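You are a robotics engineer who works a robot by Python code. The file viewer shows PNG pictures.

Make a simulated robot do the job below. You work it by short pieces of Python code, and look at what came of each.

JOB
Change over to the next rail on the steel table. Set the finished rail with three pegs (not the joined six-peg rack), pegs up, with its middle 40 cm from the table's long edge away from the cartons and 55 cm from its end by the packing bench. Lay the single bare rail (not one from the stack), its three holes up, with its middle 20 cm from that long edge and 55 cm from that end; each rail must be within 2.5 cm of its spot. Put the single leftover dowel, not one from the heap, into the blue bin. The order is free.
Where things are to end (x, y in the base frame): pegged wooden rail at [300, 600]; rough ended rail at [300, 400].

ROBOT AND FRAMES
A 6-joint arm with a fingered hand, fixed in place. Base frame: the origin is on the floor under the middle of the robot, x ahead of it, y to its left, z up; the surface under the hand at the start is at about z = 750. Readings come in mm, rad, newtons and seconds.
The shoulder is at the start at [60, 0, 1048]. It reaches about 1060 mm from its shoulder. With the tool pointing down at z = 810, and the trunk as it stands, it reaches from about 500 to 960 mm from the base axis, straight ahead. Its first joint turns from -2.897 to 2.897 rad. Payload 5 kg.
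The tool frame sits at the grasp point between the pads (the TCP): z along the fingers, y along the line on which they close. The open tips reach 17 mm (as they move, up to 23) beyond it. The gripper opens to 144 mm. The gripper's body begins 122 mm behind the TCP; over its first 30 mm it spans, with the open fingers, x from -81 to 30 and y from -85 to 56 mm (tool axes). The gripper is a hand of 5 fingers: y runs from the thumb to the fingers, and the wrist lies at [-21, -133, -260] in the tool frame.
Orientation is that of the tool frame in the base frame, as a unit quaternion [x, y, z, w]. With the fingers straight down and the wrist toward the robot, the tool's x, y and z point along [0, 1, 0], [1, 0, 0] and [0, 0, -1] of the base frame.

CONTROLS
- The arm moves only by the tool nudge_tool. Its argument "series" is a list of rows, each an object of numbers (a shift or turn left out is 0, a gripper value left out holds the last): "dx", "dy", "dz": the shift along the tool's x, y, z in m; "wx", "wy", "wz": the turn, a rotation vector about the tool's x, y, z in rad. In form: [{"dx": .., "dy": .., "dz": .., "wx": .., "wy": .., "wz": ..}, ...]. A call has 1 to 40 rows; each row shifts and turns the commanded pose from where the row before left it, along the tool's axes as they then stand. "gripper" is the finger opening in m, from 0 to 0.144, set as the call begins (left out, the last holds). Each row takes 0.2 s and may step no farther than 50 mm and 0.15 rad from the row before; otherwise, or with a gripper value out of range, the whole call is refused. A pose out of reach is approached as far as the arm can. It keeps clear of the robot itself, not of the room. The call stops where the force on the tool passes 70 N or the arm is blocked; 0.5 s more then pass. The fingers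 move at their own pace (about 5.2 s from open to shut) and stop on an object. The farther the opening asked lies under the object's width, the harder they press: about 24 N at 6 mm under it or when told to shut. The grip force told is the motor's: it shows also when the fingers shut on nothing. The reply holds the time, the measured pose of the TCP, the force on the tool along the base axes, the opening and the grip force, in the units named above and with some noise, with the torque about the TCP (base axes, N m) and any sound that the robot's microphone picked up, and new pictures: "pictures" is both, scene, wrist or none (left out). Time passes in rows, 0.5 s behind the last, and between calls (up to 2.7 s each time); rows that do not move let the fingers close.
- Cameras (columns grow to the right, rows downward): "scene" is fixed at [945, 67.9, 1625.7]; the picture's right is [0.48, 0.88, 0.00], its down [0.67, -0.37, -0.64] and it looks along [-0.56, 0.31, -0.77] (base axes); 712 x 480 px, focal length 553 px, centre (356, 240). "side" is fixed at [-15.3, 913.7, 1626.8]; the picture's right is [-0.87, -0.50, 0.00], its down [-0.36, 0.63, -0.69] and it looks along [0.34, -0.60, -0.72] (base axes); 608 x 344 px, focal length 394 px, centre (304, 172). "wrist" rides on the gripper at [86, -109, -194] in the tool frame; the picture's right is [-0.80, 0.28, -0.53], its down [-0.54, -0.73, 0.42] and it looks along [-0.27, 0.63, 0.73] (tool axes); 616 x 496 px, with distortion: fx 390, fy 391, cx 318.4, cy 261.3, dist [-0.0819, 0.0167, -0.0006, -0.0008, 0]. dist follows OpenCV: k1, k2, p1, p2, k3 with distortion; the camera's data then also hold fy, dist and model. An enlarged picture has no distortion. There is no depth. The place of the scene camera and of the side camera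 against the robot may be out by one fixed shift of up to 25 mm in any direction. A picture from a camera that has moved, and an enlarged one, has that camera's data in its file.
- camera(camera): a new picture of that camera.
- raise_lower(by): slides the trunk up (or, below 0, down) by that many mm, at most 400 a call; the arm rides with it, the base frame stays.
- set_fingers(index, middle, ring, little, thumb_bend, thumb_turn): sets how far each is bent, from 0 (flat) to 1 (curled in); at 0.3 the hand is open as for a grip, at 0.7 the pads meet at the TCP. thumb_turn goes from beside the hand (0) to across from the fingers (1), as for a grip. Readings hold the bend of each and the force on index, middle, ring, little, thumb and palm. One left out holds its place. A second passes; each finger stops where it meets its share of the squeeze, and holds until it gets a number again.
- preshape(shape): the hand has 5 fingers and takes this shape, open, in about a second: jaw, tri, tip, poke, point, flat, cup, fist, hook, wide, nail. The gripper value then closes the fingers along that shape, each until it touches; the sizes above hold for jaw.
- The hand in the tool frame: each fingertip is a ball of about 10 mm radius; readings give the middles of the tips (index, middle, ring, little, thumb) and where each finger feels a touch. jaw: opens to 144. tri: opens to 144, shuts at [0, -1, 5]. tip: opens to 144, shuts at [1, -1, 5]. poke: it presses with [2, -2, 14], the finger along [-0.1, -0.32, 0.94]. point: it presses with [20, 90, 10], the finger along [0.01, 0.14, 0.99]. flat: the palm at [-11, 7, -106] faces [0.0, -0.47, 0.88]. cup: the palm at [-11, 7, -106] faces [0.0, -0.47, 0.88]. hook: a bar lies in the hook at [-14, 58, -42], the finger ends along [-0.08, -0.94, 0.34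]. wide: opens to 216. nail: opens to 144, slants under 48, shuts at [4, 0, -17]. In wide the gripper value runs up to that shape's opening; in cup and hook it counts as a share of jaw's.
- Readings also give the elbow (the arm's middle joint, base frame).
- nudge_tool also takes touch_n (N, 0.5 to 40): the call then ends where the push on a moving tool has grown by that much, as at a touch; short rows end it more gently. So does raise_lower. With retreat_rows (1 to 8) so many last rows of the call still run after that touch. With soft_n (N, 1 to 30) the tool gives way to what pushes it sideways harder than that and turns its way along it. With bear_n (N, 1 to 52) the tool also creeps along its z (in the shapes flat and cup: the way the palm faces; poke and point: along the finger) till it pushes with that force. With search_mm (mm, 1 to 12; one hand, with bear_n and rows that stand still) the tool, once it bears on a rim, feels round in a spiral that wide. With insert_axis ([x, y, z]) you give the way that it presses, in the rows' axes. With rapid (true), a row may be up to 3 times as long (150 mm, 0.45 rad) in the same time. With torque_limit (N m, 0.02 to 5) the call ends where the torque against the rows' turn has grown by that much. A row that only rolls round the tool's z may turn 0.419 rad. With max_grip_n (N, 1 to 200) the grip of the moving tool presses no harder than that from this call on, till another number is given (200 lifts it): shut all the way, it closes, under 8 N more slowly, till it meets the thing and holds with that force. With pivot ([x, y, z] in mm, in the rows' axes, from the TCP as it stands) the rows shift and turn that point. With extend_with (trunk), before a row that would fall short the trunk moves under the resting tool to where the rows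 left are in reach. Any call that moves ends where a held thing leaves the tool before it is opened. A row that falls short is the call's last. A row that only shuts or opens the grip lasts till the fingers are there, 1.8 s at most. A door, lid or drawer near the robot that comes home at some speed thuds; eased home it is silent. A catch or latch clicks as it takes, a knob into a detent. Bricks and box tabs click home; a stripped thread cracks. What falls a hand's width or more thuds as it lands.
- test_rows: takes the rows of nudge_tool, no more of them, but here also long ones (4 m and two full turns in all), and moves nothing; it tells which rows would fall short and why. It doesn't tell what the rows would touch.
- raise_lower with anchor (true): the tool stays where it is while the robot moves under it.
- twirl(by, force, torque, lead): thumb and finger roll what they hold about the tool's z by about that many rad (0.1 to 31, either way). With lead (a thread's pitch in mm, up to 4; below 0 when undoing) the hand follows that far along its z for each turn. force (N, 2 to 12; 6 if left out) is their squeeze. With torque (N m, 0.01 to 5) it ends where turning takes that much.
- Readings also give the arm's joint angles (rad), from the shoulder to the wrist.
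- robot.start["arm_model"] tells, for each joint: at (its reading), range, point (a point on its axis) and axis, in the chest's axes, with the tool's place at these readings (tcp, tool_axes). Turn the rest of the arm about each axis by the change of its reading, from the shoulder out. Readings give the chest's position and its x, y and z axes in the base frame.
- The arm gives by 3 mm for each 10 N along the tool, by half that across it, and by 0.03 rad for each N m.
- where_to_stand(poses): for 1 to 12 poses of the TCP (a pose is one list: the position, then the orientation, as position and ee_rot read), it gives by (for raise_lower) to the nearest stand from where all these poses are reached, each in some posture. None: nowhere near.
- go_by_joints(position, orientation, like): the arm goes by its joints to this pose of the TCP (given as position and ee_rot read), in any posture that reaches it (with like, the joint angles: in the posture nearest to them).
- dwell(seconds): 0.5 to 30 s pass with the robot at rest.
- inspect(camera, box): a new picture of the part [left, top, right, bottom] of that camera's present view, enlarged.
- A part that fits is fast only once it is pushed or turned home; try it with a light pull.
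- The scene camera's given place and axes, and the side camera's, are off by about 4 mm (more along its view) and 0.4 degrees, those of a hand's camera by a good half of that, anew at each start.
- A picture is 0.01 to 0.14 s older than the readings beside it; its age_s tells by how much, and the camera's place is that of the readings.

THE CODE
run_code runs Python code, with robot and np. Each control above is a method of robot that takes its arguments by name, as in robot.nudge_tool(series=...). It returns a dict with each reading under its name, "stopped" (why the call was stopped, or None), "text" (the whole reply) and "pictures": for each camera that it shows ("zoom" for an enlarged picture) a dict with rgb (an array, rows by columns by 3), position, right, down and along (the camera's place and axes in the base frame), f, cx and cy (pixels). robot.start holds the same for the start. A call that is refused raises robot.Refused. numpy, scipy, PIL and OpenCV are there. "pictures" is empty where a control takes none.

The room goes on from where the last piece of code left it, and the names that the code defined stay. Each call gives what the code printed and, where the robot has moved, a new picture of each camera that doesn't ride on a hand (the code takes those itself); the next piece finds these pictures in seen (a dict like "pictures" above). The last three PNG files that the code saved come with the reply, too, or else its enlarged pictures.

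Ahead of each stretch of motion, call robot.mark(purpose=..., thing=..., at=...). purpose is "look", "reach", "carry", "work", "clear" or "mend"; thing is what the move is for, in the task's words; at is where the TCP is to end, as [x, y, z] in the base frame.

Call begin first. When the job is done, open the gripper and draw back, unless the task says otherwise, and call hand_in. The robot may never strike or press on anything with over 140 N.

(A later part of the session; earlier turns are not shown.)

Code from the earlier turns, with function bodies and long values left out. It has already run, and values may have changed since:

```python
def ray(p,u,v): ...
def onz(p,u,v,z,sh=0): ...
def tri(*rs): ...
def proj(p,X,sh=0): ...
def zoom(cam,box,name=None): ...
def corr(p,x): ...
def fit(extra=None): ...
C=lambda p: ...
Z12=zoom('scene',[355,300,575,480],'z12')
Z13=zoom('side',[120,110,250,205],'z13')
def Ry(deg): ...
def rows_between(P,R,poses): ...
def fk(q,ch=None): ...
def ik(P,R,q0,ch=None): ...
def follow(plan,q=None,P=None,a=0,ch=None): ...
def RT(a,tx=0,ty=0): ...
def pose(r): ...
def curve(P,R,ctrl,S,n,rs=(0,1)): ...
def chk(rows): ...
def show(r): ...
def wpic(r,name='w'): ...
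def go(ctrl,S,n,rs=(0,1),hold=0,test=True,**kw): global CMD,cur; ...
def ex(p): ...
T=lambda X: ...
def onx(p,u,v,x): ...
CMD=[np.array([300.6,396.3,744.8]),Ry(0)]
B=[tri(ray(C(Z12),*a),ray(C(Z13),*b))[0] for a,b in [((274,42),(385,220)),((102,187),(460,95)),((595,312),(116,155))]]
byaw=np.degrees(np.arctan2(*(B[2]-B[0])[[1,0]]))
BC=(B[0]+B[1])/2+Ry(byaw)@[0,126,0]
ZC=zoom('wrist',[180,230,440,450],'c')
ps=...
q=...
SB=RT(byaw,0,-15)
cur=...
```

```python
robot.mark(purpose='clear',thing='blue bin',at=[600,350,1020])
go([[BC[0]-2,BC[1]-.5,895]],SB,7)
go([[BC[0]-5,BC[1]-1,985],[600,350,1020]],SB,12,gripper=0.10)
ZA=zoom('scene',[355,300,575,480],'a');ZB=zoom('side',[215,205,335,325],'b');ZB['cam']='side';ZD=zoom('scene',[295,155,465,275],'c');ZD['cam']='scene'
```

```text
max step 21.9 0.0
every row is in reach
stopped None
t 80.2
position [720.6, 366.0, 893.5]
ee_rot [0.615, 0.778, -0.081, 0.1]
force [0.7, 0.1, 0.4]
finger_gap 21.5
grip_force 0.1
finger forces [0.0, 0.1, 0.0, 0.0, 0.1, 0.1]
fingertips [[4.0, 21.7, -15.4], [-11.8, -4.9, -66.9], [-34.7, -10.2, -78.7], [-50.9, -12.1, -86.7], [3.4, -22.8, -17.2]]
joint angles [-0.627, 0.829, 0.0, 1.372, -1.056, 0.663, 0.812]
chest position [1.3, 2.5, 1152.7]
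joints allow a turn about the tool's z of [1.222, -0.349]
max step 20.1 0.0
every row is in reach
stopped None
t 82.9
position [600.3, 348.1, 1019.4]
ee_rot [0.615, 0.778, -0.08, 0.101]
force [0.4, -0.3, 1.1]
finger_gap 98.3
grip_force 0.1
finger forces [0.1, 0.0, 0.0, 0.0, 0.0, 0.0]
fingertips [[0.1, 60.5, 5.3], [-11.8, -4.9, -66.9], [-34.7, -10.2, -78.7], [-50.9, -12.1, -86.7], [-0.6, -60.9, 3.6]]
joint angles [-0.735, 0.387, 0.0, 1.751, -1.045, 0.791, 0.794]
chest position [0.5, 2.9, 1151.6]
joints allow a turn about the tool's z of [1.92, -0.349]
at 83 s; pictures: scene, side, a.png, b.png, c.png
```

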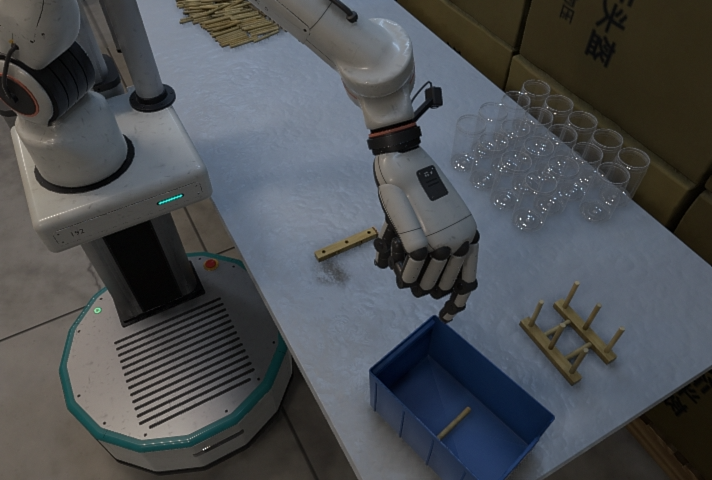

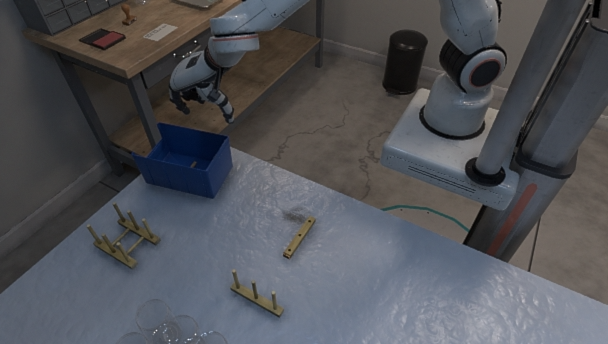

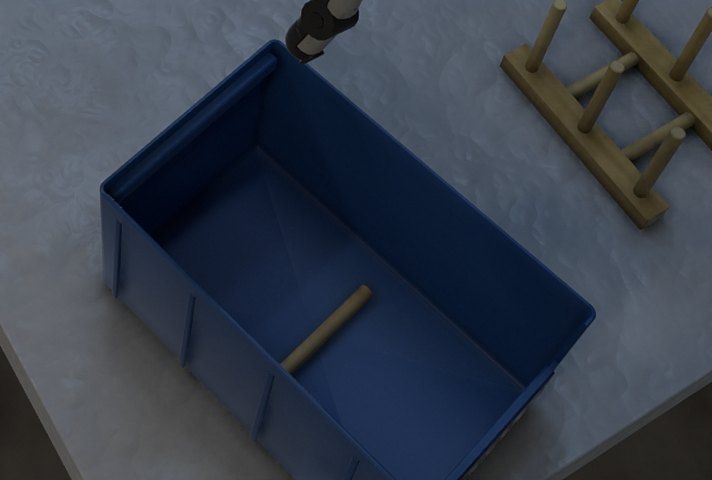

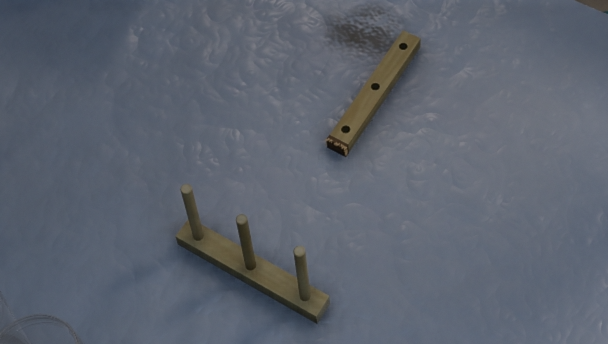

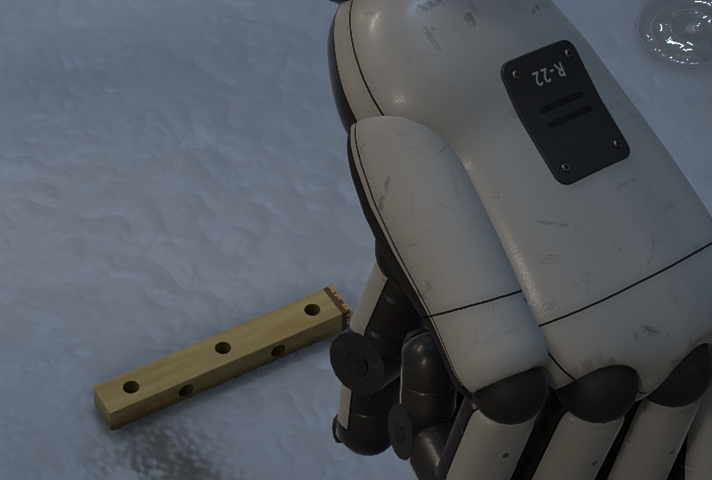

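```python
print('bare',tri(ray(C(ZB),375,86.5),ray(C(ZD),222,348)))
print('pegged',onz(C(ZB),241.5,219,843.7),onz(C(ZB),251,265,765))
```

```text
bare (array([298.4, 399.4, 765.2]), [0.4, 0.4])
pegged [298.5 602.7 843.7] [298.6 602.4 765. ]
at 83 s; pictures: none, as the robot has not moved
```

Request:
hand_in()

```text
Handed in.
```

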